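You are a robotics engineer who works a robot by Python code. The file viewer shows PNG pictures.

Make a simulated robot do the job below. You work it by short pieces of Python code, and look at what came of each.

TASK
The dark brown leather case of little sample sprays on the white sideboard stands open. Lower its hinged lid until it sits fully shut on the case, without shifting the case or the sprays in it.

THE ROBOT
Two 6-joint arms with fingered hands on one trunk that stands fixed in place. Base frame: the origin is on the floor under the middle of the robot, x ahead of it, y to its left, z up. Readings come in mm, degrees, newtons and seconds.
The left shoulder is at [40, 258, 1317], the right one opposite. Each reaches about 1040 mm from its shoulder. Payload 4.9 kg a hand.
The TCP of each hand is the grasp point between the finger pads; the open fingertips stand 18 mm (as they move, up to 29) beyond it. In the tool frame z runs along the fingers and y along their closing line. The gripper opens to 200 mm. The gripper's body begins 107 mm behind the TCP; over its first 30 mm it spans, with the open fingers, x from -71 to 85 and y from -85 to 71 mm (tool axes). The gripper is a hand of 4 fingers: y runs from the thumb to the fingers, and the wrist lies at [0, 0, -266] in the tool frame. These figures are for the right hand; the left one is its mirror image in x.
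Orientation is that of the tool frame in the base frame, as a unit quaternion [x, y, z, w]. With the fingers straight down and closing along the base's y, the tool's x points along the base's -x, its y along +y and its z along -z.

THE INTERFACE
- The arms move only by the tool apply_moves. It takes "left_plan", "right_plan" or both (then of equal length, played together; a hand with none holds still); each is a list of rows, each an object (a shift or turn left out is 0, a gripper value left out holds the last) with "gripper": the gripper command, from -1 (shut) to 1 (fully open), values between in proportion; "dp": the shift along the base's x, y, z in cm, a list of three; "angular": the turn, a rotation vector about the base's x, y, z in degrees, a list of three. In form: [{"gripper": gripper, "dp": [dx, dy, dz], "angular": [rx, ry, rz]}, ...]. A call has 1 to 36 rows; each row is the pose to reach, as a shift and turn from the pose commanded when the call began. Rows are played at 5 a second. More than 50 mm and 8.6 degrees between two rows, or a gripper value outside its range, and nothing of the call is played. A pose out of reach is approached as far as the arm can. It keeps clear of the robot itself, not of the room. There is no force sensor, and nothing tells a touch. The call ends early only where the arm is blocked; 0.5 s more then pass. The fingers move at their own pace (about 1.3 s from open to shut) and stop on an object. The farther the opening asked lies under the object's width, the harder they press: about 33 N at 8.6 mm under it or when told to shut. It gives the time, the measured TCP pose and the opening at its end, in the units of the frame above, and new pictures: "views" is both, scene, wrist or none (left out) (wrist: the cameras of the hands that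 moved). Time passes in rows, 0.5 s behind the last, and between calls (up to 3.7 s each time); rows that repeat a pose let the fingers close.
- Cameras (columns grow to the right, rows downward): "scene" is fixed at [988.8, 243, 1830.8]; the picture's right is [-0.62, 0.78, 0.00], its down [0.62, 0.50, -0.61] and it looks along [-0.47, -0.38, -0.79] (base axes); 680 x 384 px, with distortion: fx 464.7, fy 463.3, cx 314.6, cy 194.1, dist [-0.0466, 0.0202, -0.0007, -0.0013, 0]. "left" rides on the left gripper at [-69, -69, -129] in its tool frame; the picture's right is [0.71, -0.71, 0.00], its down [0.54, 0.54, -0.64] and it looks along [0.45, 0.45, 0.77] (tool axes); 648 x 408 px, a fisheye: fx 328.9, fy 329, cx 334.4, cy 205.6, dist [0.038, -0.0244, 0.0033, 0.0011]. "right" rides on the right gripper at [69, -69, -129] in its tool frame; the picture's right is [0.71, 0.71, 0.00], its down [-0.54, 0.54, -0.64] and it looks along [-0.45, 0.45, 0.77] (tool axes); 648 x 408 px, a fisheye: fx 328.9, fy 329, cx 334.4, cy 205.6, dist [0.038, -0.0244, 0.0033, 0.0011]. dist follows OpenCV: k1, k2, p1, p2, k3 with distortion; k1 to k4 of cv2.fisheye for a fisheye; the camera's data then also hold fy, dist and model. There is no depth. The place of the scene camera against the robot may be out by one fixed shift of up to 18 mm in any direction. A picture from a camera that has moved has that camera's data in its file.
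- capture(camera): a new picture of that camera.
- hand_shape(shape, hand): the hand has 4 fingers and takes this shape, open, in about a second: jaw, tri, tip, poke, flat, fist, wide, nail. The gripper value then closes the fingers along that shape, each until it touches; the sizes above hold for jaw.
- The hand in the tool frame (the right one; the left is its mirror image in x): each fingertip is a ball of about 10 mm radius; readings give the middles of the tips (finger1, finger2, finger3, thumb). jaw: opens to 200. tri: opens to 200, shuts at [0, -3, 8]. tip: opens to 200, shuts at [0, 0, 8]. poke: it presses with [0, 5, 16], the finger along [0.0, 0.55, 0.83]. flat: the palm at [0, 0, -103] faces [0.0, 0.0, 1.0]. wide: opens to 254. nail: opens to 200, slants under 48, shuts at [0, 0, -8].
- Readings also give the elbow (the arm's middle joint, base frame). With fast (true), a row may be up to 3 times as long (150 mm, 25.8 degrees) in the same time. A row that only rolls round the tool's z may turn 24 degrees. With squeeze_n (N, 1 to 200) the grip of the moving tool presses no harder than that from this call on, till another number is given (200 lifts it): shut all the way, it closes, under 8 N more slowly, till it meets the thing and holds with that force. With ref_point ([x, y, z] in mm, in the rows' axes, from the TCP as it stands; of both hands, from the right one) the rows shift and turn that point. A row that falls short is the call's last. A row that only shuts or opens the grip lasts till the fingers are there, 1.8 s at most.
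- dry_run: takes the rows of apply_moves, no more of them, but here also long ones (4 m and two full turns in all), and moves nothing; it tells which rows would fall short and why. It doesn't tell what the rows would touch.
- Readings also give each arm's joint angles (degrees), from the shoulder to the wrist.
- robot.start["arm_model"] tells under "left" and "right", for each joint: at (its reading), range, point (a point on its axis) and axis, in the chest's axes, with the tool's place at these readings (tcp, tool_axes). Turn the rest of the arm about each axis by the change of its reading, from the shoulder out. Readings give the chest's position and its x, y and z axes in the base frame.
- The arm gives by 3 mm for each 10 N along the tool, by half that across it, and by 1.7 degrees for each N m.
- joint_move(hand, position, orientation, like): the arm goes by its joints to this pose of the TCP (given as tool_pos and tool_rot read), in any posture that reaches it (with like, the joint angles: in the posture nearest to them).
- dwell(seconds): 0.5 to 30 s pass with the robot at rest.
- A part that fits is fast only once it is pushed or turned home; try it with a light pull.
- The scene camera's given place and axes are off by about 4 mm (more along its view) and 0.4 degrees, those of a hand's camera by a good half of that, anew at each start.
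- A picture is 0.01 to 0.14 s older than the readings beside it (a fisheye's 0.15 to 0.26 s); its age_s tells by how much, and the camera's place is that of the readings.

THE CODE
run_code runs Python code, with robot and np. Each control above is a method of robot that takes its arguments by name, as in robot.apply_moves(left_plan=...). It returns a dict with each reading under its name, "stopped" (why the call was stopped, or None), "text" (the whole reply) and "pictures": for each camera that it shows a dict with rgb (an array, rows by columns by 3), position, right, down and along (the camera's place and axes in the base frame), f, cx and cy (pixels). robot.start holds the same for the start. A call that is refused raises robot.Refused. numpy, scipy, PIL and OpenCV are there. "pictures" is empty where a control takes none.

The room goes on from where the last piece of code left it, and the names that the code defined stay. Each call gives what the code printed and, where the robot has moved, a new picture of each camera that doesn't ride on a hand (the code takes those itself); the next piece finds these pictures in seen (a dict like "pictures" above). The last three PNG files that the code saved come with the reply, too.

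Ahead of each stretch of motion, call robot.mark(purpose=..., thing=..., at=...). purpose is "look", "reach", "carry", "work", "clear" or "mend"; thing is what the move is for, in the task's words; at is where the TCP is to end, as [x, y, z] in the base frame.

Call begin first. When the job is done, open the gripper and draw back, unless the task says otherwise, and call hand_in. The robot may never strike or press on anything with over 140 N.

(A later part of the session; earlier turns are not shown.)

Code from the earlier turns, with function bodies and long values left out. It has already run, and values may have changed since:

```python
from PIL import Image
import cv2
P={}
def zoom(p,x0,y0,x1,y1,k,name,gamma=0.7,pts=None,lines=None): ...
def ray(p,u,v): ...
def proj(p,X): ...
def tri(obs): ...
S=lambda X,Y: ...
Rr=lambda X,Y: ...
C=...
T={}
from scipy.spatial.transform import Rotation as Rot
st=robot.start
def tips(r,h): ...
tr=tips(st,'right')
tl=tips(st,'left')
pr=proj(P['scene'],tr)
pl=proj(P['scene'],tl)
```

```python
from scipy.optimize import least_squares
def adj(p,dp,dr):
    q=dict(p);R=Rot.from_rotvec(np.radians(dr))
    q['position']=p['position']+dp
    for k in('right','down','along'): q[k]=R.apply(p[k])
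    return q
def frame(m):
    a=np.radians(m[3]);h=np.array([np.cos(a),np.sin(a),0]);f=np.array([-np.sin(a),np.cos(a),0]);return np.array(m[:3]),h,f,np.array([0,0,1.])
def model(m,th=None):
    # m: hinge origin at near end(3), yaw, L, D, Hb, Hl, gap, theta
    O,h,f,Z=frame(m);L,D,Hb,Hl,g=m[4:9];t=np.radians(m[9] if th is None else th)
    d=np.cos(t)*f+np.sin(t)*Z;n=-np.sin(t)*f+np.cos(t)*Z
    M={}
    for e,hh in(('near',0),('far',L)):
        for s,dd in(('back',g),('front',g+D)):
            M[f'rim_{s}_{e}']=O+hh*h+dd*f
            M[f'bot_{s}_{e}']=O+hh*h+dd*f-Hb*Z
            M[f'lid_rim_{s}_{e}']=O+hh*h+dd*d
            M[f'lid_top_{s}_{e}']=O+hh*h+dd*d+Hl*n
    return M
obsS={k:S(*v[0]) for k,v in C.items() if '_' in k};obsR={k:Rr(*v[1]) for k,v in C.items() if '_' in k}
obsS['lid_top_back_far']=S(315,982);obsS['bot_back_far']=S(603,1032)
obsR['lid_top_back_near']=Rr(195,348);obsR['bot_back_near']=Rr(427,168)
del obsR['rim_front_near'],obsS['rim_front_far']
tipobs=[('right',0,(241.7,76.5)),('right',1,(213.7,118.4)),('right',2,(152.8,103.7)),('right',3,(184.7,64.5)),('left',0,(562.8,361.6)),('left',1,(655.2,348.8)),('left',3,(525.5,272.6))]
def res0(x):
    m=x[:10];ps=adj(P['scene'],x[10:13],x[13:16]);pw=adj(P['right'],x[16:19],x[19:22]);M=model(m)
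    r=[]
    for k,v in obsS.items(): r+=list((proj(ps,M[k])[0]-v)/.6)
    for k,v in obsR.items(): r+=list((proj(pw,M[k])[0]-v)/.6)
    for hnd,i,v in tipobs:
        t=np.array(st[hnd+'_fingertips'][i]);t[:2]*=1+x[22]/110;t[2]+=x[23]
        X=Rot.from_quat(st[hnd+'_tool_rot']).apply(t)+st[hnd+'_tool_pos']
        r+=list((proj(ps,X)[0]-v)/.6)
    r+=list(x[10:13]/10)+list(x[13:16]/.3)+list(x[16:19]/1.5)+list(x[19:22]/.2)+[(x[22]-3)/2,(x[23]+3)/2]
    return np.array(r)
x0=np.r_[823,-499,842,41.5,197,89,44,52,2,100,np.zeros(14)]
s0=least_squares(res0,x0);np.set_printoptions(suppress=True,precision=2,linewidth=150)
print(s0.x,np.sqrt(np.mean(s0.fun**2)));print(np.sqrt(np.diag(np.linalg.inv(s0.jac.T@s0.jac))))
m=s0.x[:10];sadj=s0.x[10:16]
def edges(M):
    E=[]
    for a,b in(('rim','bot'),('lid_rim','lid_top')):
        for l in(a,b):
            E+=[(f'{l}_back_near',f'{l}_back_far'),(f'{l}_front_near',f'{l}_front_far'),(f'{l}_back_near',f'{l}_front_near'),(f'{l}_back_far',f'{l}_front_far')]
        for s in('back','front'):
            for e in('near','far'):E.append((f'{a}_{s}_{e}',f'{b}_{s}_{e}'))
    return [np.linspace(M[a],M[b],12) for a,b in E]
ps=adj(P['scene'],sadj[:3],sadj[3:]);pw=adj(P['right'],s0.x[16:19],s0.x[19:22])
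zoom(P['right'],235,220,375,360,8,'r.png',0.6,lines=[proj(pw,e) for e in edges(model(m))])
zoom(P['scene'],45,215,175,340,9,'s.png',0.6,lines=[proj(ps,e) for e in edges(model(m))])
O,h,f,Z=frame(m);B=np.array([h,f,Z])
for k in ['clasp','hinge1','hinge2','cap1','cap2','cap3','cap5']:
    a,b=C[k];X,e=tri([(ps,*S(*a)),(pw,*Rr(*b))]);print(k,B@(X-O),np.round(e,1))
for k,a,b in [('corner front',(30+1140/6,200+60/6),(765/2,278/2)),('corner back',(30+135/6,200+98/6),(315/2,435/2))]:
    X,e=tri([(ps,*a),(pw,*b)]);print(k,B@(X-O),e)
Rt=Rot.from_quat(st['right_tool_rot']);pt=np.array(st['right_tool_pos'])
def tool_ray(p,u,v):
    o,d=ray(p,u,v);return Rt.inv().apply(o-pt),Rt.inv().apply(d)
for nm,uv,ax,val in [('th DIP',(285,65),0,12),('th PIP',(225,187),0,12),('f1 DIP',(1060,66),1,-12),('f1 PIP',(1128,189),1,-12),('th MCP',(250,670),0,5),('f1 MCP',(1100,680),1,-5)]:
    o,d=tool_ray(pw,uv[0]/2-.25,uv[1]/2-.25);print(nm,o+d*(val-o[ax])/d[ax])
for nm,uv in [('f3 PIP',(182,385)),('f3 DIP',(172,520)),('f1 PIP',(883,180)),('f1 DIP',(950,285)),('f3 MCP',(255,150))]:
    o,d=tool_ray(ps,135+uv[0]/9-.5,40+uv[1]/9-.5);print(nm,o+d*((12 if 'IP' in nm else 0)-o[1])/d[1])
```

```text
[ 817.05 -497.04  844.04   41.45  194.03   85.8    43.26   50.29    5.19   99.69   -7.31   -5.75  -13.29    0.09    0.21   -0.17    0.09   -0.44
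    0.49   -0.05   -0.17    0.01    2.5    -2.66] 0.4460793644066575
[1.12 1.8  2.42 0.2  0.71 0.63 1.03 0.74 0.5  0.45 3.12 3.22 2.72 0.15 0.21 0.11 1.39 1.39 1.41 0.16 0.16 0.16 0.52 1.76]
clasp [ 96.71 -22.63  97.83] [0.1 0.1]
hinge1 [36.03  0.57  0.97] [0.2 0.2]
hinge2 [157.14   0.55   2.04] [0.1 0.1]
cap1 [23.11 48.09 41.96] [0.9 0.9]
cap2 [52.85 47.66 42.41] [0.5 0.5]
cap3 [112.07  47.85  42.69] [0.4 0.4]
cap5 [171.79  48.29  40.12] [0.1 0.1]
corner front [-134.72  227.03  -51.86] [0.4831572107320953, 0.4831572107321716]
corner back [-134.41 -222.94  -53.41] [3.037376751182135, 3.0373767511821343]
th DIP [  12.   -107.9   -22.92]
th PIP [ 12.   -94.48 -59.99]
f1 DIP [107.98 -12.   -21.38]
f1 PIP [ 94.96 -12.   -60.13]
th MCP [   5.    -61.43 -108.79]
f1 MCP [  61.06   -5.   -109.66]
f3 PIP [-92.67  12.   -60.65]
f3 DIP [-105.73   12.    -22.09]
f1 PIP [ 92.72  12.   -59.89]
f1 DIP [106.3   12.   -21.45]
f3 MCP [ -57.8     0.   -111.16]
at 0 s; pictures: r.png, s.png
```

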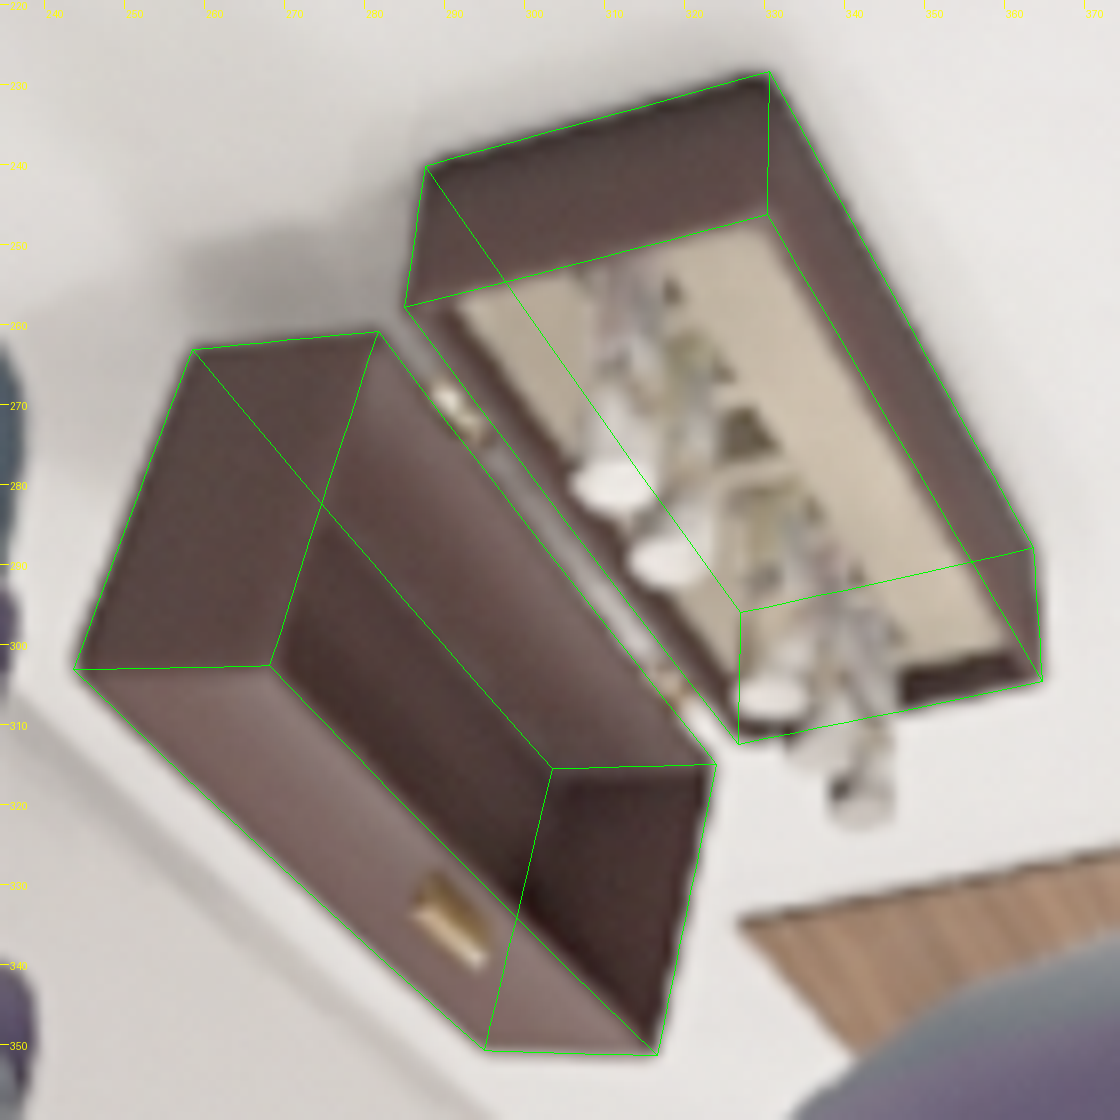

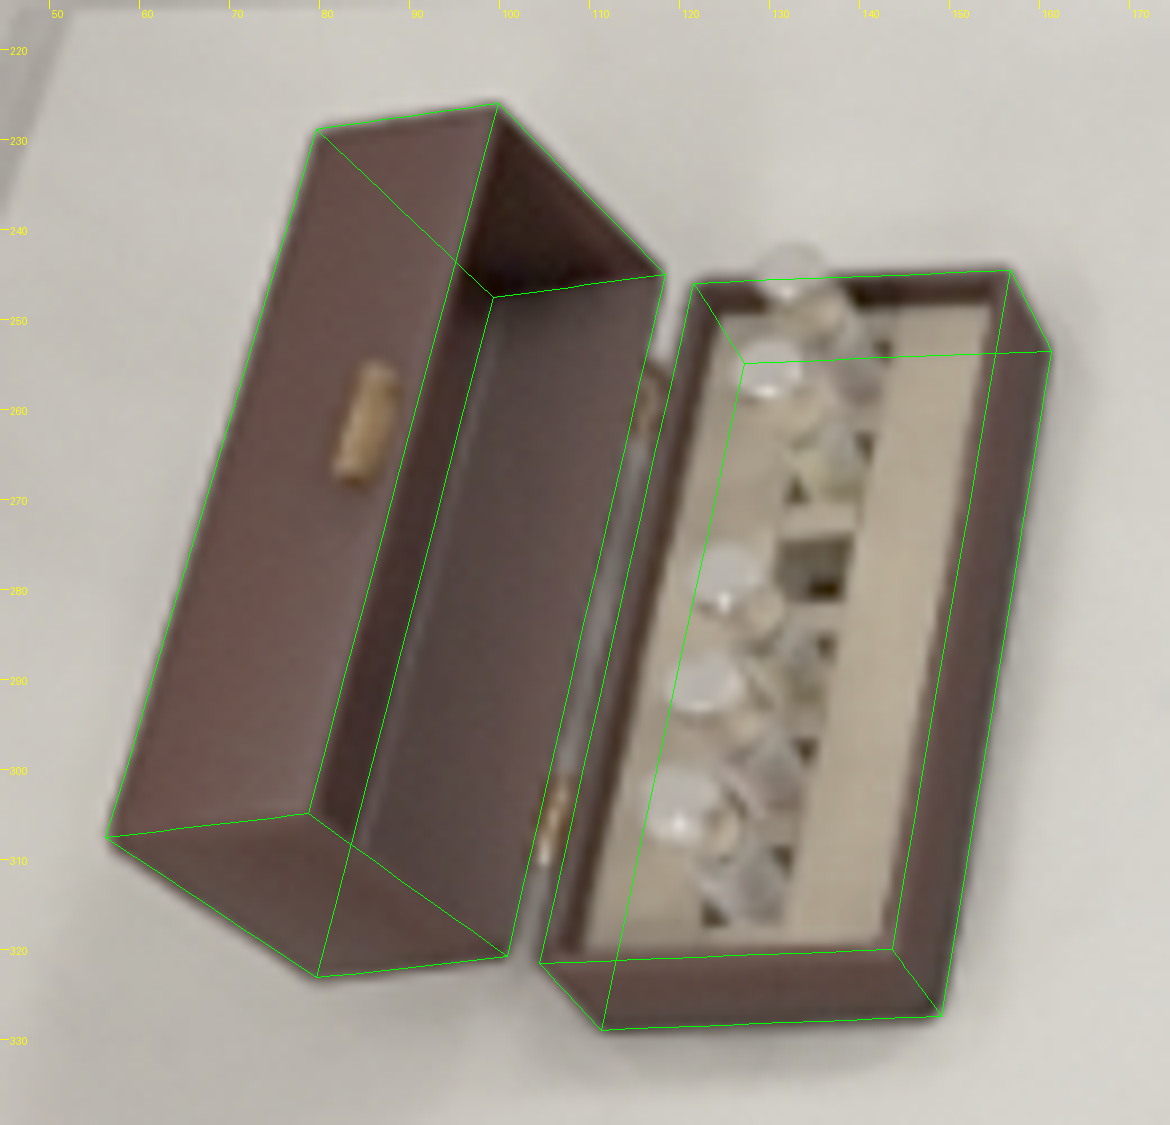

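```python
from scipy.optimize import brentq
AM=st['arm_model']['right'];CH=np.array([0,0,1317.])
def fk(q):
    R=np.eye(3);t=np.zeros(3);pts=[]
    for i in range(7):
        a=np.array(AM['axis'][i]);p=np.array(AM['point'][i]);pts.append(R@p+t+CH)
        if np.linalg.norm(a)<.5: continue
        Ri=Rot.from_rotvec(a/np.linalg.norm(a)*np.radians(q[i]-AM['at'][i])).as_matrix()
        t=t+R@(p-Ri@p);R=R@Ri
    return R@np.array(AM['tcp'])+t+CH,R@np.array(AM['tool_axes']).T,pts
def ik(p,R,q0):
    def e(q):
        a,b,_=fk(q);return np.r_[a-p,200*Rot.from_matrix(b@R.T).as_rotvec(),1e-3*(q-q0)]
    s=least_squares(e,np.array(q0,float));return s.x,np.linalg.norm(s.fun[:6])
MCP=np.array([57,-114.]);LL=np.array([65,40.3,30.2]);KQ=1.0
def finger2d(r):
    tgt=np.array([r,8.])-MCP
    def ch(q): 
        a=np.array([0,-q,-q-KQ*q]);return np.array([LL@np.sin(a),LL@np.cos(a)])
    q=brentq(lambda q:np.linalg.norm(ch(q))-np.linalg.norm(tgt),0,1.5)
    c=ch(q);a0=np.arctan2(tgt[0],tgt[1])-np.arctan2(c[0],c[1]);a=a0+np.array([0,-q,-q-KQ*q])
    return np.vstack([MCP,MCP+np.cumsum(np.c_[LL*np.sin(a),LL*np.cos(a)],0)])
print(finger2d(110),finger2d(65))
DIRS=np.array([[1,0],[0,1],[-1,0],[0,-1.]])
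def handpts(r):
    J=finger2d(r);pp=[J[3]];rad=[11.5]
    for a,b,n,rr in((3,2,6,12),(2,1,5,13),(1,0,4,14)):
        for s in np.linspace(0,1,n+1)[1:]: pp.append(J[a]+(J[b]-J[a])*s);rad.append(rr)
    pp=np.array(pp);F=np.array([np.c_[np.outer(pp[:,0],d),pp[:,1]] for d in DIRS])
    return F,np.array(rad)
def sbox(X,lo,hi):
    lo=np.array(lo);hi=np.array(hi);q=np.abs(X-(lo+hi)/2)-(hi-lo)/2
    return np.linalg.norm(np.maximum(q,0),axis=-1)+np.minimum(q.max(-1),0)
def tolid(X,th):
    t=np.radians(th);return np.stack([X[...,0],X[...,1]*np.cos(t)+X[...,2]*np.sin(t),-X[...,1]*np.sin(t)+X[...,2]*np.cos(t)],-1)
def fromlid(X,th): return tolid(np.array(X,float),-th)
TAB=[(83,91,4),(111,100.5,8)]
def sd_lid(X,th):
    L,D,Hb,Hl,g=m[4:9];Y=tolid(X,th)
    return np.minimum(sbox(Y,(0,g,0),(L,g+D,Hl)),sbox(Y,*TAB))
def sd_fix(X):
    L,D,Hb,Hl,g=m[4:9]
    return np.minimum(np.minimum(sbox(X,(0,g,-Hb),(L,g+D,0)),sbox(X,(14,39,0),(181,57,43))),X[...,2]+Hb)
SH=np.array([40,-258.1,1317])
def plan1(r,ths,hp,verbose=True):
    F,rad=handpts(r);n=len(ths);shc=B@(SH-O)
    z=np.array([.5,-.4,-.77]);y=np.array([-.5,-.86,0]);z/=np.linalg.norm(z);y-=z*(y@z);y/=np.linalg.norm(y);lat=np.cross(z,y);lat*=np.sign(lat[0])
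    tx=(-y-lat)/2**.5;R0=Rot.from_matrix(np.c_[tx,np.cross(z,tx),z])
    def unpack(x):
        x=x.reshape(n,6);return [(x[i,:3],Rot.from_rotvec(x[i,3:]/100)*R0) for i in range(n)]
    def res(x):
        out=[]
        for (p,R),th in zip(unpack(x),ths):
            X=F@R.as_matrix().T+p;pu=tolid(X[3,0],th);ca=tolid(X[0,0],th)
            w=np.clip((80-th)/15,0.03,1)
            out+=[3*(pu[2]-m[7]-11.5),.6*(pu[1]-77),.3*(pu[0]-hp),w*.1*(ca[0]-97),w*1.*(ca[2]+16),w*.7*(ca[1]-88)]
            dl=sd_lid(X,th)-rad;df=sd_fix(X)-rad
            need=np.full(dl.shape,10.);need[3]=np.minimum(np.arange(len(rad))*.5,6);need[0]=4
            out+=list(np.minimum(dl-need,0).ravel()*1.5)+list(np.minimum(df-10,0).ravel())
            out+=[max(np.linalg.norm(p+R.apply([0,0,-266])-shc)-757,0)*2]
        xx=x.reshape(n,6);out+=list(np.diff(xx[:,3:],axis=0).ravel()*.15)+list(np.diff(xx[:,3:],2,axis=0).ravel()*.6)
        return np.array(out)
    x0=np.array([np.r_[fromlid([hp,77,62],th)-R0.apply(F[3,0]),0,0,0] for th in ths]).ravel()
    s=least_squares(res,x0,max_nfev=60);sol=unpack(s.x);q=st['right_joint angles']
    for (p,R),th in zip(sol,ths):
        X=F@R.as_matrix().T+p;dl=sd_lid(X,th)-rad;df=sd_fix(X)-rad
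        q,e=ik(O+B.T@p,B.T@R.as_matrix(),q)
        if verbose: print(th,'pu',tolid(X[3,0],th).round(),'ca',tolid(X[0,0],th).round(),'z',R.apply([0,0,1]),'dl',dl.min(1).round(1),'df',df.min().round(),'q',q.round(),round(e,1))
    print('cost',s.cost);return sol
ths=[99.7,90,80,70,60,50,40,30]
for r,hp in((58,35),(62,50),(66,45)):
    print(r,hp);sol=plan1(r,ths,hp)
```

```text
[[  57.   -114.  ]
 [  93.06  -59.92]
 [ 106.78  -22.03]
 [ 110.      8.  ]] [[  57.   -114.  ]
 [  86.75  -56.21]
 [  83.25  -16.06]
 [  65.      8.  ]]
58 35
99.7 pu [34. 77. 62.] ca [ 56.  63. -16.] z [ 0.82 -0.23 -0.52] dl [ 4.7 28.3 46.3 -0. ] df 13.0 q [-90. 153.  -0.  34. -88. -52. 220.] 0.0
90 pu [35. 77. 62.] ca [ 57.  70. -17.] z [ 0.8  -0.27 -0.53] dl [ 5.4 30.3 46.6  0. ] df 15.0 q [-82. 153.  -0.  47. -86. -44. 206.] 0.0
80 pu [35. 77. 62.] ca [ 58.  78. -17.] z [ 0.78 -0.32 -0.54] dl [ 5.4 32.9 47.   0. ] df 17.0 q [-77. 153.   0.  57. -80. -38. 190.] 0.0
70 pu [36. 79. 62.] ca [ 61.  85. -16.] z [ 0.75 -0.39 -0.53] dl [ 4.8 36.4 48.5  0. ] df 18.0 q [-72. 155.   0.  66. -67. -32. 169.] 0.0
60 pu [37. 78. 62.] ca [ 62.  88. -16.] z [ 0.72 -0.46 -0.51] dl [ 4.1 35.1 46.8  0. ] df 13.0 q [-70. 157.   0.  74. -45. -32. 143.] 0.0
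50 pu [39. 78. 62.] ca [ 64.  90. -15.] z [ 0.68 -0.55 -0.48] dl [ 3.8 34.2 45.6 -0.1] df 9.0 q [-69. 160.   0.  80. -21. -37. 119.] 0.0
40 pu [39. 77. 62.] ca [ 64.  89. -15.] z [ 0.64 -0.64 -0.42] dl [ 3.8 30.4 42.4 -0.1] df 10.0 q [-71. 164.   0.  83.  -2. -46. 105.] 0.0
30 pu [39. 76. 62.] ca [ 64.  89. -15.] z [ 0.61 -0.72 -0.34] dl [ 3.9 27.6 39.7 -0.1] df 13.0 q [-75. 168.   0.  84.  13. -57.  96.] 0.0
cost 48.32369124022251
62 50
99.7 pu [44. 83. 62.] ca [ 61.  54. -20.] z [ 0.69 -0.24 -0.68] dl [ 8.1 26.5 42.   0.1] df 9.0 q [ -87.  157.    0.   33. -112.  -43.  228.] 0.0
90 pu [50. 79. 62.] ca [ 70.  65. -22.] z [ 0.65 -0.28 -0.71] dl [10.5 26.3 39.6  0.2] df 13.0 q [ -82.  159.   -0.   41. -118.  -36.  230.] 0.0
80 pu [50. 78. 62.] ca [ 75.  75. -22.] z [ 0.6  -0.34 -0.73] dl [10.4 28.6 40.3  0.2] df 16.0 q [ -77.  160.   -0.   50. -122.  -26.  229.] 0.0
70 pu [51. 79. 62.] ca [ 82.  85. -20.] z [ 0.55 -0.42 -0.72] dl [ 8.2 32.  43.7  0.2] df 19.0 q [ -72.  162.    0.   58. -122.  -15.  225.] 0.0
60 pu [51. 77. 62.] ca [ 87.  88. -17.] z [ 0.49 -0.52 -0.7 ] dl [ 5.8 28.  44.3  0.2] df 13.0 q [-70. 166.   0.  65. -68.  -3. 167.] 0.0
50 pu [51. 77. 62.] ca [ 89.  90. -16.] z [ 0.43 -0.63 -0.65] dl [ 4.5 23.  44.4  0.1] df 9.0 q [ -70.  170.    0.   71. -152.   13.  244.] 0.0
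40 pu [51. 76. 62.] ca [ 90.  89. -16.] z [ 0.36 -0.73 -0.58] dl [ 4.  15.7 43.1 -0. ] df 10.0 q [ -72.  175.    0.   73. -147.   27.  234.] 0.0
30 pu [51. 76. 62.] ca [ 90.  89. -16.] z [ 0.3  -0.82 -0.48] dl [ 4.1  9.9 41.8 -0. ] df 17.0 q [ -75.  179.    0.   73. -146.   40.  227.] 0.0
cost 41.897218978166556
66 45
99.7 pu [39. 83. 62.] ca [ 58.  54. -25.] z [ 0.64 -0.25 -0.73] dl [13.  27.8 43.2  0.2] df 9.0 q [ -86.  158.    0.   33. -121.  -42.  236.] 0.0
90 pu [45. 80. 62.] ca [ 71.  66. -26.] z [ 0.57 -0.29 -0.77] dl [15.  25.1 41.6  0.3] df 14.0 q [ -82.  160.    0.   38. -132.  -36.  246.] 0.0
80 pu [45. 79. 62.] ca [ 78.  78. -25.] z [ 0.51 -0.35 -0.79] dl [13.6 26.8 43.9  0.3] df 18.0 q [ -78.  162.    0.   45. -143.  -28.  257.] 0.0
70 pu [46. 78. 62.] ca [ 86.  86. -21.] z [ 0.45 -0.43 -0.79] dl [ 9.9 26.6 48.1  0.4] df 19.0 q [ -74.  165.    0.   52. -160.  -19.  271.] 0.0
60 pu [46. 76. 62.] ca [ 91.  89. -18.] z [ 0.39 -0.53 -0.76] dl [ 6.6 21.1 50.7  0.5] df 13.0 q [ -72.  168.    0.   59. -202.   -9.  311.] 0.0
50 pu [45. 76. 62.] ca [ 94.  90. -17.] z [ 0.34 -0.64 -0.69] dl [ 5.  16.6 52.   0.3] df 9.0 q [ -71.  172.    0.   66. -281.  -13.  393.] 0.0
40 pu [45. 75. 62.] ca [ 94.  89. -16.] z [ 0.3  -0.74 -0.6 ] dl [ 4.6 11.6 52.   0.2] df 10.0 q [ -72.  176.    0.   70. -299.  -27.  420.] 0.0
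30 pu [45. 76. 62.] ca [ 95.  90. -16.] z [ 0.28 -0.83 -0.48] dl [ 4.5  9.7 51.9  0.1] df 18.0 q [ -75.  179.    0.   72. -301.  -41.  431.] 0.0
cost 61.308258106157275
at 0 s; pictures: none, as the robot has not moved
```

```python
RG=np.array(AM['range'])
def allik(p,R,n=40):
    rng=np.random.default_rng(0);out=[]
    for i in range(n):
        q0=rng.uniform(RG[:,0],RG[:,1]);q,e=ik(p,R,q0);q=(q+180)%360-180
        if e<.5 and not any(np.abs(q-o).max()<2 for o in out): out.append(q)
    return [(q.round(),bool(np.all((q>=RG[:,0]-.01)&(q<=RG[:,1]+.01)))) for q in out]
sol=plan1(62,ths,50,False)
for i in (0,4,7):
    p,R=sol[i];print(ths[i],O+B.T@p)
    for q,ok in allik(O+B.T@p,B.T@R.as_matrix()):
        if ok: print('  ',q,ok,fk(q)[2][3])
```

```text
cost 41.897218978166556
99.7 [ 895.92 -468.98  944.73]
   [  56.   23.    0.   33. -151.   68.   53.] True [ 343.07 -403.9  1152.07]
   [ 56.  23.   0.  33.  66. -68. -90.] True [ 343.07 -403.9  1152.07]
60 [ 877.27 -415.8   959.8 ]
   [ 41.  14.   0.  65.  32. -72. -55.] True [ 302.24 -348.38 1065.23]
30 [ 851.75 -378.    932.85]
   [ 29.   1.   0.  73. -16. -58. -45.] True [ 249.51 -264.62 1006.57]
   [ 29.   1.   0.  73. 133.  58. 105.] True [ 249.51 -264.62 1006.57]
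at 0 s; pictures: none, as the robot has not moved
```

```python
AX=np.array(AM['axis']);PT=np.array(AM['point']);AT=np.array(AM['at']);IDX=[0,1,3,4,5,6]
def fkv(Q):
    n=len(Q);R=np.tile(np.eye(3),(n,1,1));t=np.zeros((n,3))
    for j,i in enumerate(IDX):
        a=AX[i]/np.linalg.norm(AX[i]);K=np.array([[0,-a[2],a[1]],[a[2],0,-a[0]],[-a[1],a[0],0]]);an=np.radians(Q[:,j]-AT[i])[:,None,None]
        Ri=np.eye(3)+np.sin(an)*K+(1-np.cos(an))*(K@K)
        t=t+np.einsum('nij,nj->ni',R,PT[i]-Ri@PT[i]);R=R@Ri
    return R@np.array(AM['tcp'])+t+CH,R@np.array(AM['tool_axes']).T
def plan2(r,ths,q0,hp=None,verbose=True):
    F,rad=handpts(r);n=len(ths);TH=np.array(ths,float)
    lo=RG[IDX,0]+8;hi=RG[IDX,1]-8;lo[2]=26
    def geo(x):
        p,R=fkv(x.reshape(n,6));pc=(p-O)@B.T;Rc=B@R
        return pc,Rc,np.einsum('nij,fkj->nfki',Rc,F)+pc[:,None,None]
    w=np.clip((82-TH)/15,0.03,1);e=np.clip((30-TH)/18,0,1)
    def res(x):
        pc,Rc,X=geo(x);Y=tolid(X,TH[:,None,None]);pu=Y[:,3,0];ca=Y[:,0,0]
        dl=sd_lid(X,TH[:,None,None])-rad;df=sd_fix(X)-rad
        need=np.full(dl.shape,10.);need[:,3]=np.minimum(np.arange(len(rad))*.5,6);need[:,0]=3
        nf=np.full(dl.shape,10.);nf[:,0]=(10-7*e)[:,None]
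        rv=Rot.from_matrix(Rc[1:]@Rc[:-1].transpose(0,2,1)).as_rotvec()*100/(-np.diff(TH)[:,None]/10)
        out=[3*(pu[:,2]-m[7]-11.5),np.where(TH>35,.6,.1)*(pu[:,1]-77),.6*np.diff(pu[:,0]),.3*np.diff(pu[:,1]),.05*(pu[:,0]-55),
             w*(.15+e)*(ca[:,0]-97),w*(ca[:,2]+16-6*e),w*.7*(ca[:,1]-88-17*e),
             np.minimum(dl-need,0).ravel()*1.5,np.minimum(df-nf,0).ravel(),rv.ravel()*.15,np.diff(rv,axis=0).ravel()*.6,
             np.minimum(np.abs(x.reshape(n,6)[:,4])-25,0)]
        return np.concatenate(out)
    x0=np.clip(np.array(q0),lo+.1,hi-.1).ravel()
    s=least_squares(res,x0,bounds=(np.tile(lo,n),np.tile(hi,n)),max_nfev=150)
    pc,Rc,X=geo(s.x);Q=s.x.reshape(n,6)
    if verbose:
        for i,th in enumerate(ths):
            dl=sd_lid(X[i],th)-rad;df=sd_fix(X[i])-rad
            print(th,'pu',tolid(X[i,3,0],th).round(),'ca',tolid(X[i,0,0],th).round(),'z',Rc[i][:,2],'dl',dl.min(1).round(1),'df',df.min(1).round(),'q',Q[i].round())
    print('cost',s.cost);return pc,Rc,Q
ths=[99.7,90,80,70,60,50,40,30,20,10,0]
def qi(a,b,c): return np.array([[np.interp(-t,[-100,-60,-30],[a[j],b[j],c[j]]) for j in range(6)] for t in ths])
qA=qi([56,23,33,66,-68,-90],[41,14,65,32,-72,-55],[29,1,73,-16,-58,-45])
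qB=qi([56,23,33,-151,68,53],[41,14,65,-155,72,70],[29,1,73,-155,58,80])
print('A');A62=plan2(62,ths,qA);A66=plan2(66,ths,qA)
print('B');B62=plan2(62,ths,qB)
print('lamp',tri([(ps,174,212),(pw,228,8)]))
```

```text
A
99.7 pu [52. 81. 62.] ca [ 67.  54. -20.] z [ 0.68 -0.22 -0.7 ] dl [ 8.8 26.2 39.6  0.1] df [  9.  70. 134.  94.] q [ 60.  22.  26.  65. -67. -93.]
90 pu [53. 79. 62.] ca [ 74.  66. -22.] z [ 0.64 -0.27 -0.72] dl [10.8 26.1 39.1  0.2] df [ 14.  74. 132.  92.] q [ 55.  21.  38.  59. -70. -80.]
80 pu [54. 78. 62.] ca [ 81.  77. -22.] z [ 0.59 -0.33 -0.74] dl [10.2 28.9 40.9  0.2] df [ 18.  76. 129.  86.] q [ 50.  19.  48.  51. -72. -69.]
70 pu [55. 79. 62.] ca [ 88.  86. -19.] z [ 0.53 -0.42 -0.73] dl [ 7.7 31.1 44.   0.3] df [ 19.  75. 124.  76.] q [ 46.  17.  57.  42. -73. -60.]
60 pu [56. 77. 62.] ca [ 92.  88. -17.] z [ 0.47 -0.52 -0.71] dl [ 5.6 26.7 44.4  0.2] df [ 13.  67. 116.  66.] q [ 42.  13.  64.  30. -72. -54.]
50 pu [56. 77. 62.] ca [ 95.  90. -16.] z [ 0.42 -0.63 -0.66] dl [ 4.4 21.9 44.2  0. ] df [  9.  57. 106.  55.] q [ 38.   9.  69.  17. -69. -51.]
40 pu [57. 75. 62.] ca [ 96.  89. -15.] z [ 0.36 -0.72 -0.59] dl [ 3.9 15.4 43.1 -0. ] df [10. 44. 95. 45.] q [ 34.   5.  72.   2. -64. -49.]
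30 pu [57. 72. 62.] ca [ 96.  89. -15.] z [ 0.33 -0.79 -0.51] dl [ 3.2 10.  42.9 -0.1] df [16. 34. 84. 35.] q [ 31.   2.  72. -11. -59. -46.]
20 pu [57. 75. 62.] ca [ 97.  97. -13.] z [ 0.3  -0.85 -0.44] dl [ 3.  12.2 44.4  0. ] df [10. 36. 77. 29.] q [ 28.  -1.  73. -24. -54. -41.]
10 pu [57. 77. 62.] ca [ 97. 104. -11.] z [ 0.27 -0.89 -0.36] dl [ 4.  13.5 45.3  0.1] df [ 4. 41. 67. 21.] q [ 25.  -4.  71. -38. -49. -35.]
0 pu [57. 74. 62.] ca [ 97. 106.  -9.] z [ 0.25 -0.93 -0.28] dl [ 3.  10.  44.9 -0.1] df [ 3. 30. 56. 14.] q [ 25.  -5.  67. -55. -46. -24.]
cost 45.222620411261545
99.7 pu [43. 81. 62.] ca [ 61.  53. -25.] z [ 0.62 -0.23 -0.75] dl [13.7 25.8 39.2  0.2] df [ 10.  67. 136.  94.] q [ 62.  21.  26.  58. -69. -87.]
90 pu [44. 80. 62.] ca [ 70.  67. -27.] z [ 0.56 -0.28 -0.78] dl [15.2 23.7 40.2  0.2] df [ 15.  73. 136.  93.] q [ 58.  19.  35.  52. -73. -73.]
80 pu [45. 79. 62.] ca [ 79.  79. -25.] z [ 0.5  -0.34 -0.8 ] dl [13.3 26.2 44.   0.3] df [ 19.  75. 134.  86.] q [ 55.  17.  43.  44. -76. -61.]
70 pu [46. 78. 62.] ca [ 88.  87. -21.] z [ 0.44 -0.43 -0.79] dl [ 9.3 25.9 48.7  0.5] df [ 20.  74. 130.  76.] q [ 51.  15.  51.  36. -77. -51.]
60 pu [47. 77. 62.] ca [ 93.  89. -18.] z [ 0.38 -0.53 -0.76] dl [ 6.3 20.6 51.1  0.5] df [ 14.  67. 122.  66.] q [ 46.  12.  59.  25. -76. -45.]
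50 pu [47. 76. 62.] ca [ 95.  90. -16.] z [ 0.34 -0.64 -0.69] dl [ 5.  16.5 52.1  0.3] df [  9.  58. 112.  55.] q [ 41.   8.  66.  13. -73. -42.]
40 pu [47. 74. 62.] ca [ 96.  90. -16.] z [ 0.31 -0.73 -0.6 ] dl [ 4.4 12.3 52.1  0.2] df [ 11.  47. 102.  45.] q [ 35.   5.  70.  -0. -67. -41.]
30 pu [47. 72. 62.] ca [ 96.  91. -15.] z [ 0.3  -0.81 -0.51] dl [ 3.6  9.6 52.8  0. ] df [17. 39. 93. 36.] q [ 31.   2.  72. -13. -60. -39.]
20 pu [47. 74. 62.] ca [ 97.  97. -13.] z [ 0.29 -0.86 -0.42] dl [ 3.2 12.  54.8  0.1] df [10. 39. 86. 29.] q [ 27.  -1.  74. -26. -53. -35.]
10 pu [46. 76. 62.] ca [ 97. 104. -11.] z [ 0.28 -0.9  -0.33] dl [ 4.  13.6 56.1  0.1] df [ 4. 42. 77. 20.] q [ 24.  -3.  73. -41. -48. -28.]
0 pu [46. 73. 62.] ca [ 97. 106.  -9.] z [ 0.27 -0.93 -0.24] dl [ 3.  10.  56.  -0.1] df [ 3. 40. 67. 13.] q [ 23.  -5.  68. -58. -43. -17.]
cost 66.370334481826
B
99.7 pu [64. 82. 62.] ca [ 79.  55. -20.] z [ 0.72 -0.23 -0.65] dl [ 8.7 30.3 44.2  0.1] df [  9.  74. 136.  95.] q [  59.   22.   26. -146.   64.   49.]
90 pu [65. 79. 62.] ca [ 82.  65. -23.] z [ 0.73 -0.25 -0.64] dl [11.3 34.6 44.4  0.2] df [ 13.  79. 133.  92.] q [  52.   22.   39. -149.   66.   56.]
80 pu [66. 78. 62.] ca [ 87.  76. -23.] z [ 0.73 -0.3  -0.61] dl [11.9 41.5 47.   0.1] df [ 16.  84. 130.  86.] q [  46.   22.   51. -151.   65.   62.]
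70 pu [68. 79. 62.] ca [ 91.  86. -22.] z [ 0.74 -0.36 -0.57] dl [10.5 48.8 50.7  0.5] df [ 18.  87. 127.  76.] q [  39.   22.   61. -153.   61.   68.]
60 pu [70. 76. 62.] ca [ 94.  89. -21.] z [ 0.74 -0.43 -0.52] dl [ 9.1 51.4 51.2  0.7] df [ 13.  83. 120.  66.] q [  33.   21.   68. -155.   56.   71.]
50 pu [71. 73. 62.] ca [ 96.  91. -20.] z [ 0.75 -0.48 -0.45] dl [ 8.1 52.6 50.8  0.6] df [ 10.  78. 112.  55.] q [  28.   19.   74. -156.   48.   72.]
40 pu [72. 69. 62.] ca [ 97.  93. -19.] z [ 0.76 -0.52 -0.38] dl [ 7.3 52.9 49.8  0.4] df [ 15.  75. 104.  44.] q [  24.   18.   77. -156.   41.   70.]
30 pu [74. 60. 62.] ca [ 98.  90. -17.] z [ 0.77 -0.55 -0.34] dl [ 5.6 48.  46.2  0.2] df [12. 69. 92. 33.] q [  21.   16.   77. -155.   35.   66.]
20 pu [76. 60. 62.] ca [ 97.  98. -14.] z [ 0.77 -0.56 -0.31] dl [ 4.4 52.  48.4  0.2] df [ 8. 75. 85. 24.] q [  19.   15.   78. -155.   31.   63.]
10 pu [79. 60. 62.] ca [ 97. 105. -11.] z [ 0.77 -0.57 -0.29] dl [ 4.4 55.3 49.7  0.1] df [ 4. 73. 78. 17.] q [  17.   13.   79. -156.   28.   59.]
0 pu [82. 57. 62.] ca [ 96. 107.  -8.] z [ 0.77 -0.59 -0.27] dl [ 2.5 54.7 49.1  0.2] df [ 5. 65. 71.  7.] q [  16.   12.   77. -156.   23.   53.]
cost 128.73748369200055
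lamp (array([ 526.59, -774.77,  422.57]), [2.5474220952278857, 2.5474220952278546])
at 0 s; pictures: none, as the robot has not moved
```

```python
B60=plan2(60,ths,B62[2]);
pc,Rc,Q=B60
def tobase(p,R): return O+B.T@p,B.T@R
def q7(q): return np.array([q[0],q[1],0,q[2],q[3],q[4],q[5]])
pre_c=pc[0]+fromlid([-75,95,0],99.7)
pre_p,pre_R=tobase(pre_c,Rc[0])
qpre,e=ik(pre_p,pre_R,q7(Q[0]));print(pre_p,qpre,e)
F110,rad=handpts(110)
q0=np.array(st['right_joint angles'])
for s in np.linspace(0,1,9):
    q=q0+(qpre-q0)*s;p,R,pts=fk(q);X=(F110@R.T+p-O)@B.T
    print(round(s,2),p.round(),'z',R[:,2],'elbow',pts[3].round(),'lid',(sd_lid(X,99.7)-rad).min().round(),'minf',X[...,1].min().round(),'minz',(X[...,2].min()+O[2]).round())
cur_p=np.array(st['right_tool_pos']);cur_R=Rot.from_quat(st['right_tool_rot'])
r=robot.dry_run(right_plan=[{'dp':list((pre_p-cur_p)/10),'angular':list((Rot.from_matrix(pre_R)*cur_R.inv()).as_rotvec(degrees=True))}])
print(r['text'])
```

```text
99.7 pu [66. 82. 62.] ca [ 81.  55. -17.] z [ 0.73 -0.23 -0.64] dl [ 5.8 27.6 42.4  0.1] df [  9.  73. 134.  95.] q [  59.   22.   26. -145.   63.   48.]
90 pu [68. 79. 62.] ca [ 84.  65. -20.] z [ 0.74 -0.26 -0.62] dl [ 8.6 32.3 42.7  0.2] df [ 11.  77. 131.  92.] q [  52.   22.   40. -146.   65.   54.]
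80 pu [69. 78. 62.] ca [ 88.  75. -21.] z [ 0.75 -0.3  -0.59] dl [ 9.4 39.4 45.3  0.1] df [ 15.  82. 128.  86.] q [  45.   22.   51. -148.   63.   60.]
70 pu [71. 79. 62.] ca [ 92.  85. -20.] z [ 0.75 -0.36 -0.55] dl [ 8.4 47.1 49.1  0.3] df [ 17.  85. 125.  76.] q [  39.   22.   61. -150.   60.   66.]
60 pu [72. 77. 62.] ca [ 95.  88. -19.] z [ 0.75 -0.43 -0.5 ] dl [ 7.2 49.7 49.5  0.4] df [ 12.  81. 117.  66.] q [  33.   21.   68. -153.   54.   69.]
50 pu [74. 75. 62.] ca [ 97.  91. -18.] z [ 0.76 -0.49 -0.43] dl [ 6.5 50.9 49.3  0.3] df [ 10.  76. 110.  55.] q [  28.   19.   74. -155.   47.   70.]
40 pu [75. 72. 62.] ca [ 98.  91. -17.] z [ 0.76 -0.53 -0.37] dl [ 5.9 50.6 47.7  0.2] df [ 13.  72. 101.  44.] q [  23.   17.   77. -156.   39.   68.]
30 pu [77. 64. 62.] ca [ 98.  90. -16.] z [ 0.77 -0.55 -0.32] dl [ 4.8 47.1 44.1  0. ] df [11. 68. 90. 33.] q [  21.   16.   77. -155.   33.   64.]
20 pu [79. 65. 62.] ca [ 98.  98. -14.] z [ 0.77 -0.56 -0.3 ] dl [ 4.  52.  46.   0.2] df [ 8. 75. 83. 26.] q [  19.   14.   78. -156.   30.   61.]
10 pu [82. 65. 62.] ca [ 97. 105. -11.] z [ 0.77 -0.57 -0.28] dl [ 4.4 55.9 47.   0.1] df [ 4. 70. 77. 18.] q [  17.   13.   79. -156.   27.   56.]
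0 pu [85. 61. 62.] ca [ 96. 108.  -8.] z [ 0.77 -0.58 -0.27] dl [ 2.8 56.2 46.   0.1] df [ 5. 64. 71.  8.] q [  16.   11.   77. -156.   23.   50.]
cost 86.77908247811828
[ 864.07 -519.16 1038.58] [  52.28   31.08   -0.     47.51 -147.74   79.74   52.87] 1.876516900460093e-05
0.0 [ 464. -528. 1089.] z [ 0. -0. -1.] elbow [  79. -620. 1404.] lid 297.0 minf 110.0 minz 1081.0
0.12 [ 521. -574. 1108.] z [ 0.2   0.05 -0.98] elbow [  71. -630. 1350.] lid 287.0 minf 38.0 minz 1082.0
0.25 [ 568. -617. 1119.] z [ 0.37  0.09 -0.93] elbow [  77. -630. 1295.] lid 284.0 minf -25.0 minz 1079.0
0.38 [ 611. -653. 1118.] z [ 0.5   0.11 -0.86] elbow [  97. -621. 1244.] lid 267.0 minf -77.0 minz 1067.0
0.5 [ 653. -673. 1106.] z [ 0.59  0.13 -0.79] elbow [ 128. -603. 1200.] lid 245.0 minf -118.0 minz 1047.0
0.62 [ 699. -673. 1086.] z [ 0.66  0.16 -0.74] elbow [ 169. -576. 1167.] lid 212.0 minf -146.0 minz 1021.0
0.75 [ 752. -648. 1063.] z [ 0.69  0.2  -0.69] elbow [ 216. -541. 1146.] lid 171.0 minf -159.0 minz 995.0
0.88 [ 808. -596. 1046.] z [ 0.71  0.25 -0.66] elbow [ 266. -499. 1140.] lid 97.0 minf -153.0 minz 974.0
1.0 [ 864. -519. 1039.] z [ 0.7   0.31 -0.64] elbow [ 313. -451. 1147.] lid 40.0 minf -125.0 minz 963.0
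right hand would fall short: row 1 (row 1: joint 1, 2 at its end (1 is at the shoulder); short by 31.0 mm and 4.0 degrees; another posture of the arm reaches the last pose)
right fingertips at the last pose, as now bent (base frame): [[792.0, -485.0, 964.0], [868.0, -418.0, 1081.0], [947.0, -548.0, 1104.0], [871.0, -616.0, 987.0]]
at 0 s; pictures: scene
```

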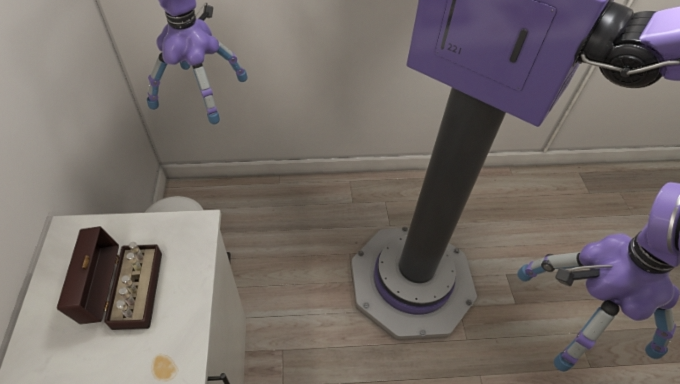

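```python
pre_c=pc[0]+np.array([-115,25,105.])
pre_p,pre_R=tobase(pre_c,Rc[0])
qpre,e=ik(pre_p,pre_R,q7(Q[0]));print(pre_p,qpre,e)
for s in np.linspace(0,1,9):
    q=q0+(qpre-q0)*s;p,R,pts=fk(q);X=(F110@R.T+p-O)@B.T
    print(round(s,2),p.round(),'lid',(sd_lid(X,99.7)-rad).min().round(),'minf',X[...,1].min().round(),'minz',(X[...,2].min()+O[2]).round())
# camera in the tool frame
camT={k:Rt.inv().apply(P['right'][k]) for k in('right','down','along')};camT['position']=Rt.inv().apply(P['right']['position']-pt);print(camT)
def camat(p,R):
    c=dict(P['right']);c['position']=p+R@camT['position']
    for k in('right','down','along'):c[k]=R@camT[k]
    return c
print(proj(camat(pre_p,pre_R),np.array(list(model(m).values()))).round().T)
```

```text
[ 806.95 -514.89 1049.94] [  39.44   37.44    0.     67.03 -143.11   82.84   61.28] 2.77560085567557e-05
0.0 [ 464. -528. 1089.] lid 297.0 minf 110.0 minz 1081.0
0.12 [ 509. -555. 1097.] lid 278.0 minf 60.0 minz 1075.0
0.25 [ 550. -580. 1101.] lid 270.0 minf 16.0 minz 1067.0
0.38 [ 589. -600. 1099.] lid 264.0 minf -23.0 minz 1054.0
0.5 [ 628. -611. 1092.] lid 240.0 minf -54.0 minz 1039.0
0.62 [ 669. -610. 1081.] lid 213.0 minf -77.0 minz 1021.0
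0.75 [ 713. -595. 1068.] lid 186.0 minf -91.0 minz 1002.0
0.88 [ 759. -563. 1057.] lid 141.0 minf -94.0 minz 986.0
1.0 [ 807. -515. 1050.] lid 94.0 minf -84.0 minz 974.0
{'right': array([0.71, 0.71, 0.  ]), 'down': array([-0.54,  0.54, -0.64]), 'along': array([-0.46,  0.45,  0.77]), 'position': array([  69.17,  -69.5 , -131.24])}
[[ 398.  401.  389.  326.  511.  505.  355.  285.  400.  403.  394.  356.  468.  468.  374.  335.]
 [ -79. -109.  -75.  -82.  -62.  -94.    8.   -2.   41.   13.   44.   35.   50.   22.  105.   94.]]
at 0 s; pictures: none, as the robot has not moved
```

```python
z0=Rc[0][:,2];zt=np.array([.42,-.12,-.9]);zt/=np.linalg.norm(zt);ax=np.cross(z0,zt)
Rpre_c=Rot.from_rotvec(ax/np.linalg.norm(ax)*np.arccos(z0@zt)).as_matrix()@Rc[0]
pre_c=np.array([-40,15,185.])
pre_p,pre_R=tobase(pre_c,Rpre_c)
qpre,e=ik(pre_p,pre_R,q7(Q[0]));print(pre_p,qpre,e)
ok=True
for s in np.linspace(0,1,9):
    q=q0+(qpre-q0)*s;p,R,pts=fk(q);X=(F110@R.T+p-O)@B.T
    c=(sd_lid(X,99.7)-rad).min();ok&=c>45 and X[...,1].min()>-140
    print(round(s,2),p.round(),'lid',c.round(),'minf',X[...,1].min().round(),'minz',(X[...,2].min()+O[2]).round())
uv=proj(camat(pre_p,pre_R),np.array(list(model(m).values())));print(uv.round().T)
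ok&=e<.5 and np.all(qpre>=RG[:,0]-.01) and np.all(qpre<=RG[:,1]+.01) and uv[:,1].min()>-10
print(ok)
if ok:
    robot.mark(purpose='reach',thing='lid of the leather case',at=[float(v) for v in pre_p])
    r=robot.joint_move(hand='right',position=[float(v) for v in pre_p],orientation=[float(v) for v in Rot.from_matrix(pre_R).as_quat()],like=[float(v) for v in qpre])
    print(r['text']);last=r
    r1=robot.capture(camera='right');W1=r1['pictures']['right']
    zoom(W1,0,0,648,408,2,'r.png',0.7,lines=[proj(W1,e) for e in edges(model(m))])
```

```text
[ 777.14 -512.28 1029.04] [  51.34   30.12    0.     58.99 -180.63  113.79   49.49] 3.344894138187226e-05
0.0 [ 464. -528. 1089.] lid 297.0 minf 110.0 minz 1081.0
0.12 [ 507. -575. 1103.] lid 292.0 minf 46.0 minz 1080.0
0.25 [ 542. -617. 1107.] lid 287.0 minf -8.0 minz 1073.0
0.38 [ 574. -647. 1100.] lid 264.0 minf -51.0 minz 1059.0
0.5 [ 607. -662. 1084.] lid 236.0 minf -82.0 minz 1039.0
0.62 [ 645. -656. 1064.] lid 198.0 minf -102.0 minz 1016.0
0.75 [ 687. -629. 1044.] lid 156.0 minf -107.0 minz 996.0
0.88 [ 733. -580. 1031.] lid 128.0 minf -97.0 minz 983.0
1.0 [ 777. -512. 1029.] lid 122.0 minf -69.0 minz 982.0
[[345. 347. 338. 287. 438. 432. 311. 253. 358. 359. 353. 319. 420. 418. 339. 302.]
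 [ 31.   7.  34.  33.  31.   7. 101.  96. 148. 124. 151. 146. 149. 125. 207. 200.]]
False
at 0 s; pictures: none, as the robot has not moved
```

```python
qs=Q[0];q06=q0[IDX];cor=np.array(list(model(m).values()))
def resp(q):
    p,R=fkv(q[None]);p=p[0];R=R[0];X=(F110@R.T+p-O)@B.T;uv=proj(camat(p,R),cor)
    pcs=B@(p-O)
    return np.r_[(q-(q06+(qs-q06)*.8))*.3,(pcs-[-60,15,175])*.15,min(uv[:,1].min()-18,0),min((sd_lid(X,99.7)-rad).min()-70,0),min(q[3]+154,0)*3]
s=least_squares(resp,q06+(qs-q06)*.8);qpre=q7(s.x);pre_p,pre_R,_=fk(qpre);print(qpre,pre_p,B@(pre_p-O),B@pre_R[:,2])
ok=True
for s in np.linspace(0,1,9):
    q=q0+(qpre-q0)*s;p,R,pts=fk(q);X=(F110@R.T+p-O)@B.T
    c=(sd_lid(X,99.7)-rad).min();ok&=c>45 and X[...,1].min()>-140
    print(round(s,2),p.round(),'lid',c.round(),'minf',X[...,1].min().round(),'minz',(X[...,2].min()+O[2]).round())
uv=proj(camat(pre_p,pre_R),cor);print(uv.round().T,ok)
```

```text
[  36.46   39.73    0.     63.65 -145.1    84.88   48.87] [ 773.08 -558.49  986.93] [-73.63 -16.96 142.89] [ 0.64 -0.22 -0.73]
0.0 [ 464. -528. 1089.] lid 297.0 minf 110.0 minz 1081.0
0.12 [ 508. -560. 1096.] lid 279.0 minf 58.0 minz 1074.0
0.25 [ 546. -591. 1097.] lid 271.0 minf 12.0 minz 1063.0
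0.38 [ 581. -617. 1090.] lid 264.0 minf -27.0 minz 1046.0
0.5 [ 616. -634. 1077.] lid 236.0 minf -59.0 minz 1023.0
0.62 [ 651. -639. 1057.] lid 204.0 minf -82.0 minz 996.0
0.75 [ 689. -629. 1033.] lid 165.0 minf -95.0 minz 967.0
0.88 [ 730. -602. 1008.] lid 125.0 minf -101.0 minz 938.0
1.0 [ 773. -558.  987.] lid 101.0 minf -103.0 minz 913.0
[[406. 413. 398. 343. 501. 502. 360. 300. 386. 392. 381. 347. 445. 449. 356. 322.]
 [ 53.  17.  56.  38.  79.  42. 142. 119. 136. 109. 139. 125. 151. 124. 194. 180.]] True
at 0 s; pictures: none, as the robot has not moved
```

```python
robot.mark(purpose='reach',thing='lid of the leather case',at=[float(v) for v in pre_p])
r=robot.joint_move(hand='right',position=[float(v) for v in pre_p],orientation=[float(v) for v in Rot.from_matrix(pre_R).as_quat()],like=[float(v) for v in qpre])
print(r['text']);last=r
r1=robot.capture(camera='right');W1=r1['pictures']['right']
zoom(W1,0,0,648,408,2,'r.png',0.7)
zoom(W1,285,0,520,210,5,'r2.png',0.6,lines=[proj(W1,e) for e in edges(model(m))])
```

```text
time: 4.2
left_tool_pos: [443.4, 405.7, 1089.3]
left_tool_rot: [0.0, 1.0, 0.0, -0.001]
left_grip_width: 199.9
left_shape: jaw
left_fingertips: [[-110.4, -0.1, 8.4], [0.4, 109.9, 8.1], [109.8, 0.2, 7.5], [0.8, -110.2, 8.0]]
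left_joint angles: [-11.8, 129.2, 0.0, 122.0, -80.7, 70.4, -81.1]
left_elbow: [118.2, 549.9, 1540.9]
right_tool_pos: [773.6, -558.8, 986.3]
right_tool_rot: [0.013, 0.93, 0.146, 0.337]
right_grip_width: 199.8
right_shape: jaw
right_fingertips: [[109.0, 0.1, 7.6], [0.0, 109.2, 8.0], [-108.6, 0.2, 7.7], [-0.3, -110.1, 7.5]]
right_joint angles: [36.4, 39.8, 0.0, 63.6, -144.9, 84.7, 49.0]
right_elbow: [237.0, -496.5, 1106.3]
chest position: [-0.5, -0.3, 1317.4]
chest axes: [[1.0, 0.0, 0.0], [0.0, 1.0, 0.0], [0.0, 0.0, 1.0]]
at 4 s; pictures: scene, r.png, r2.png
```

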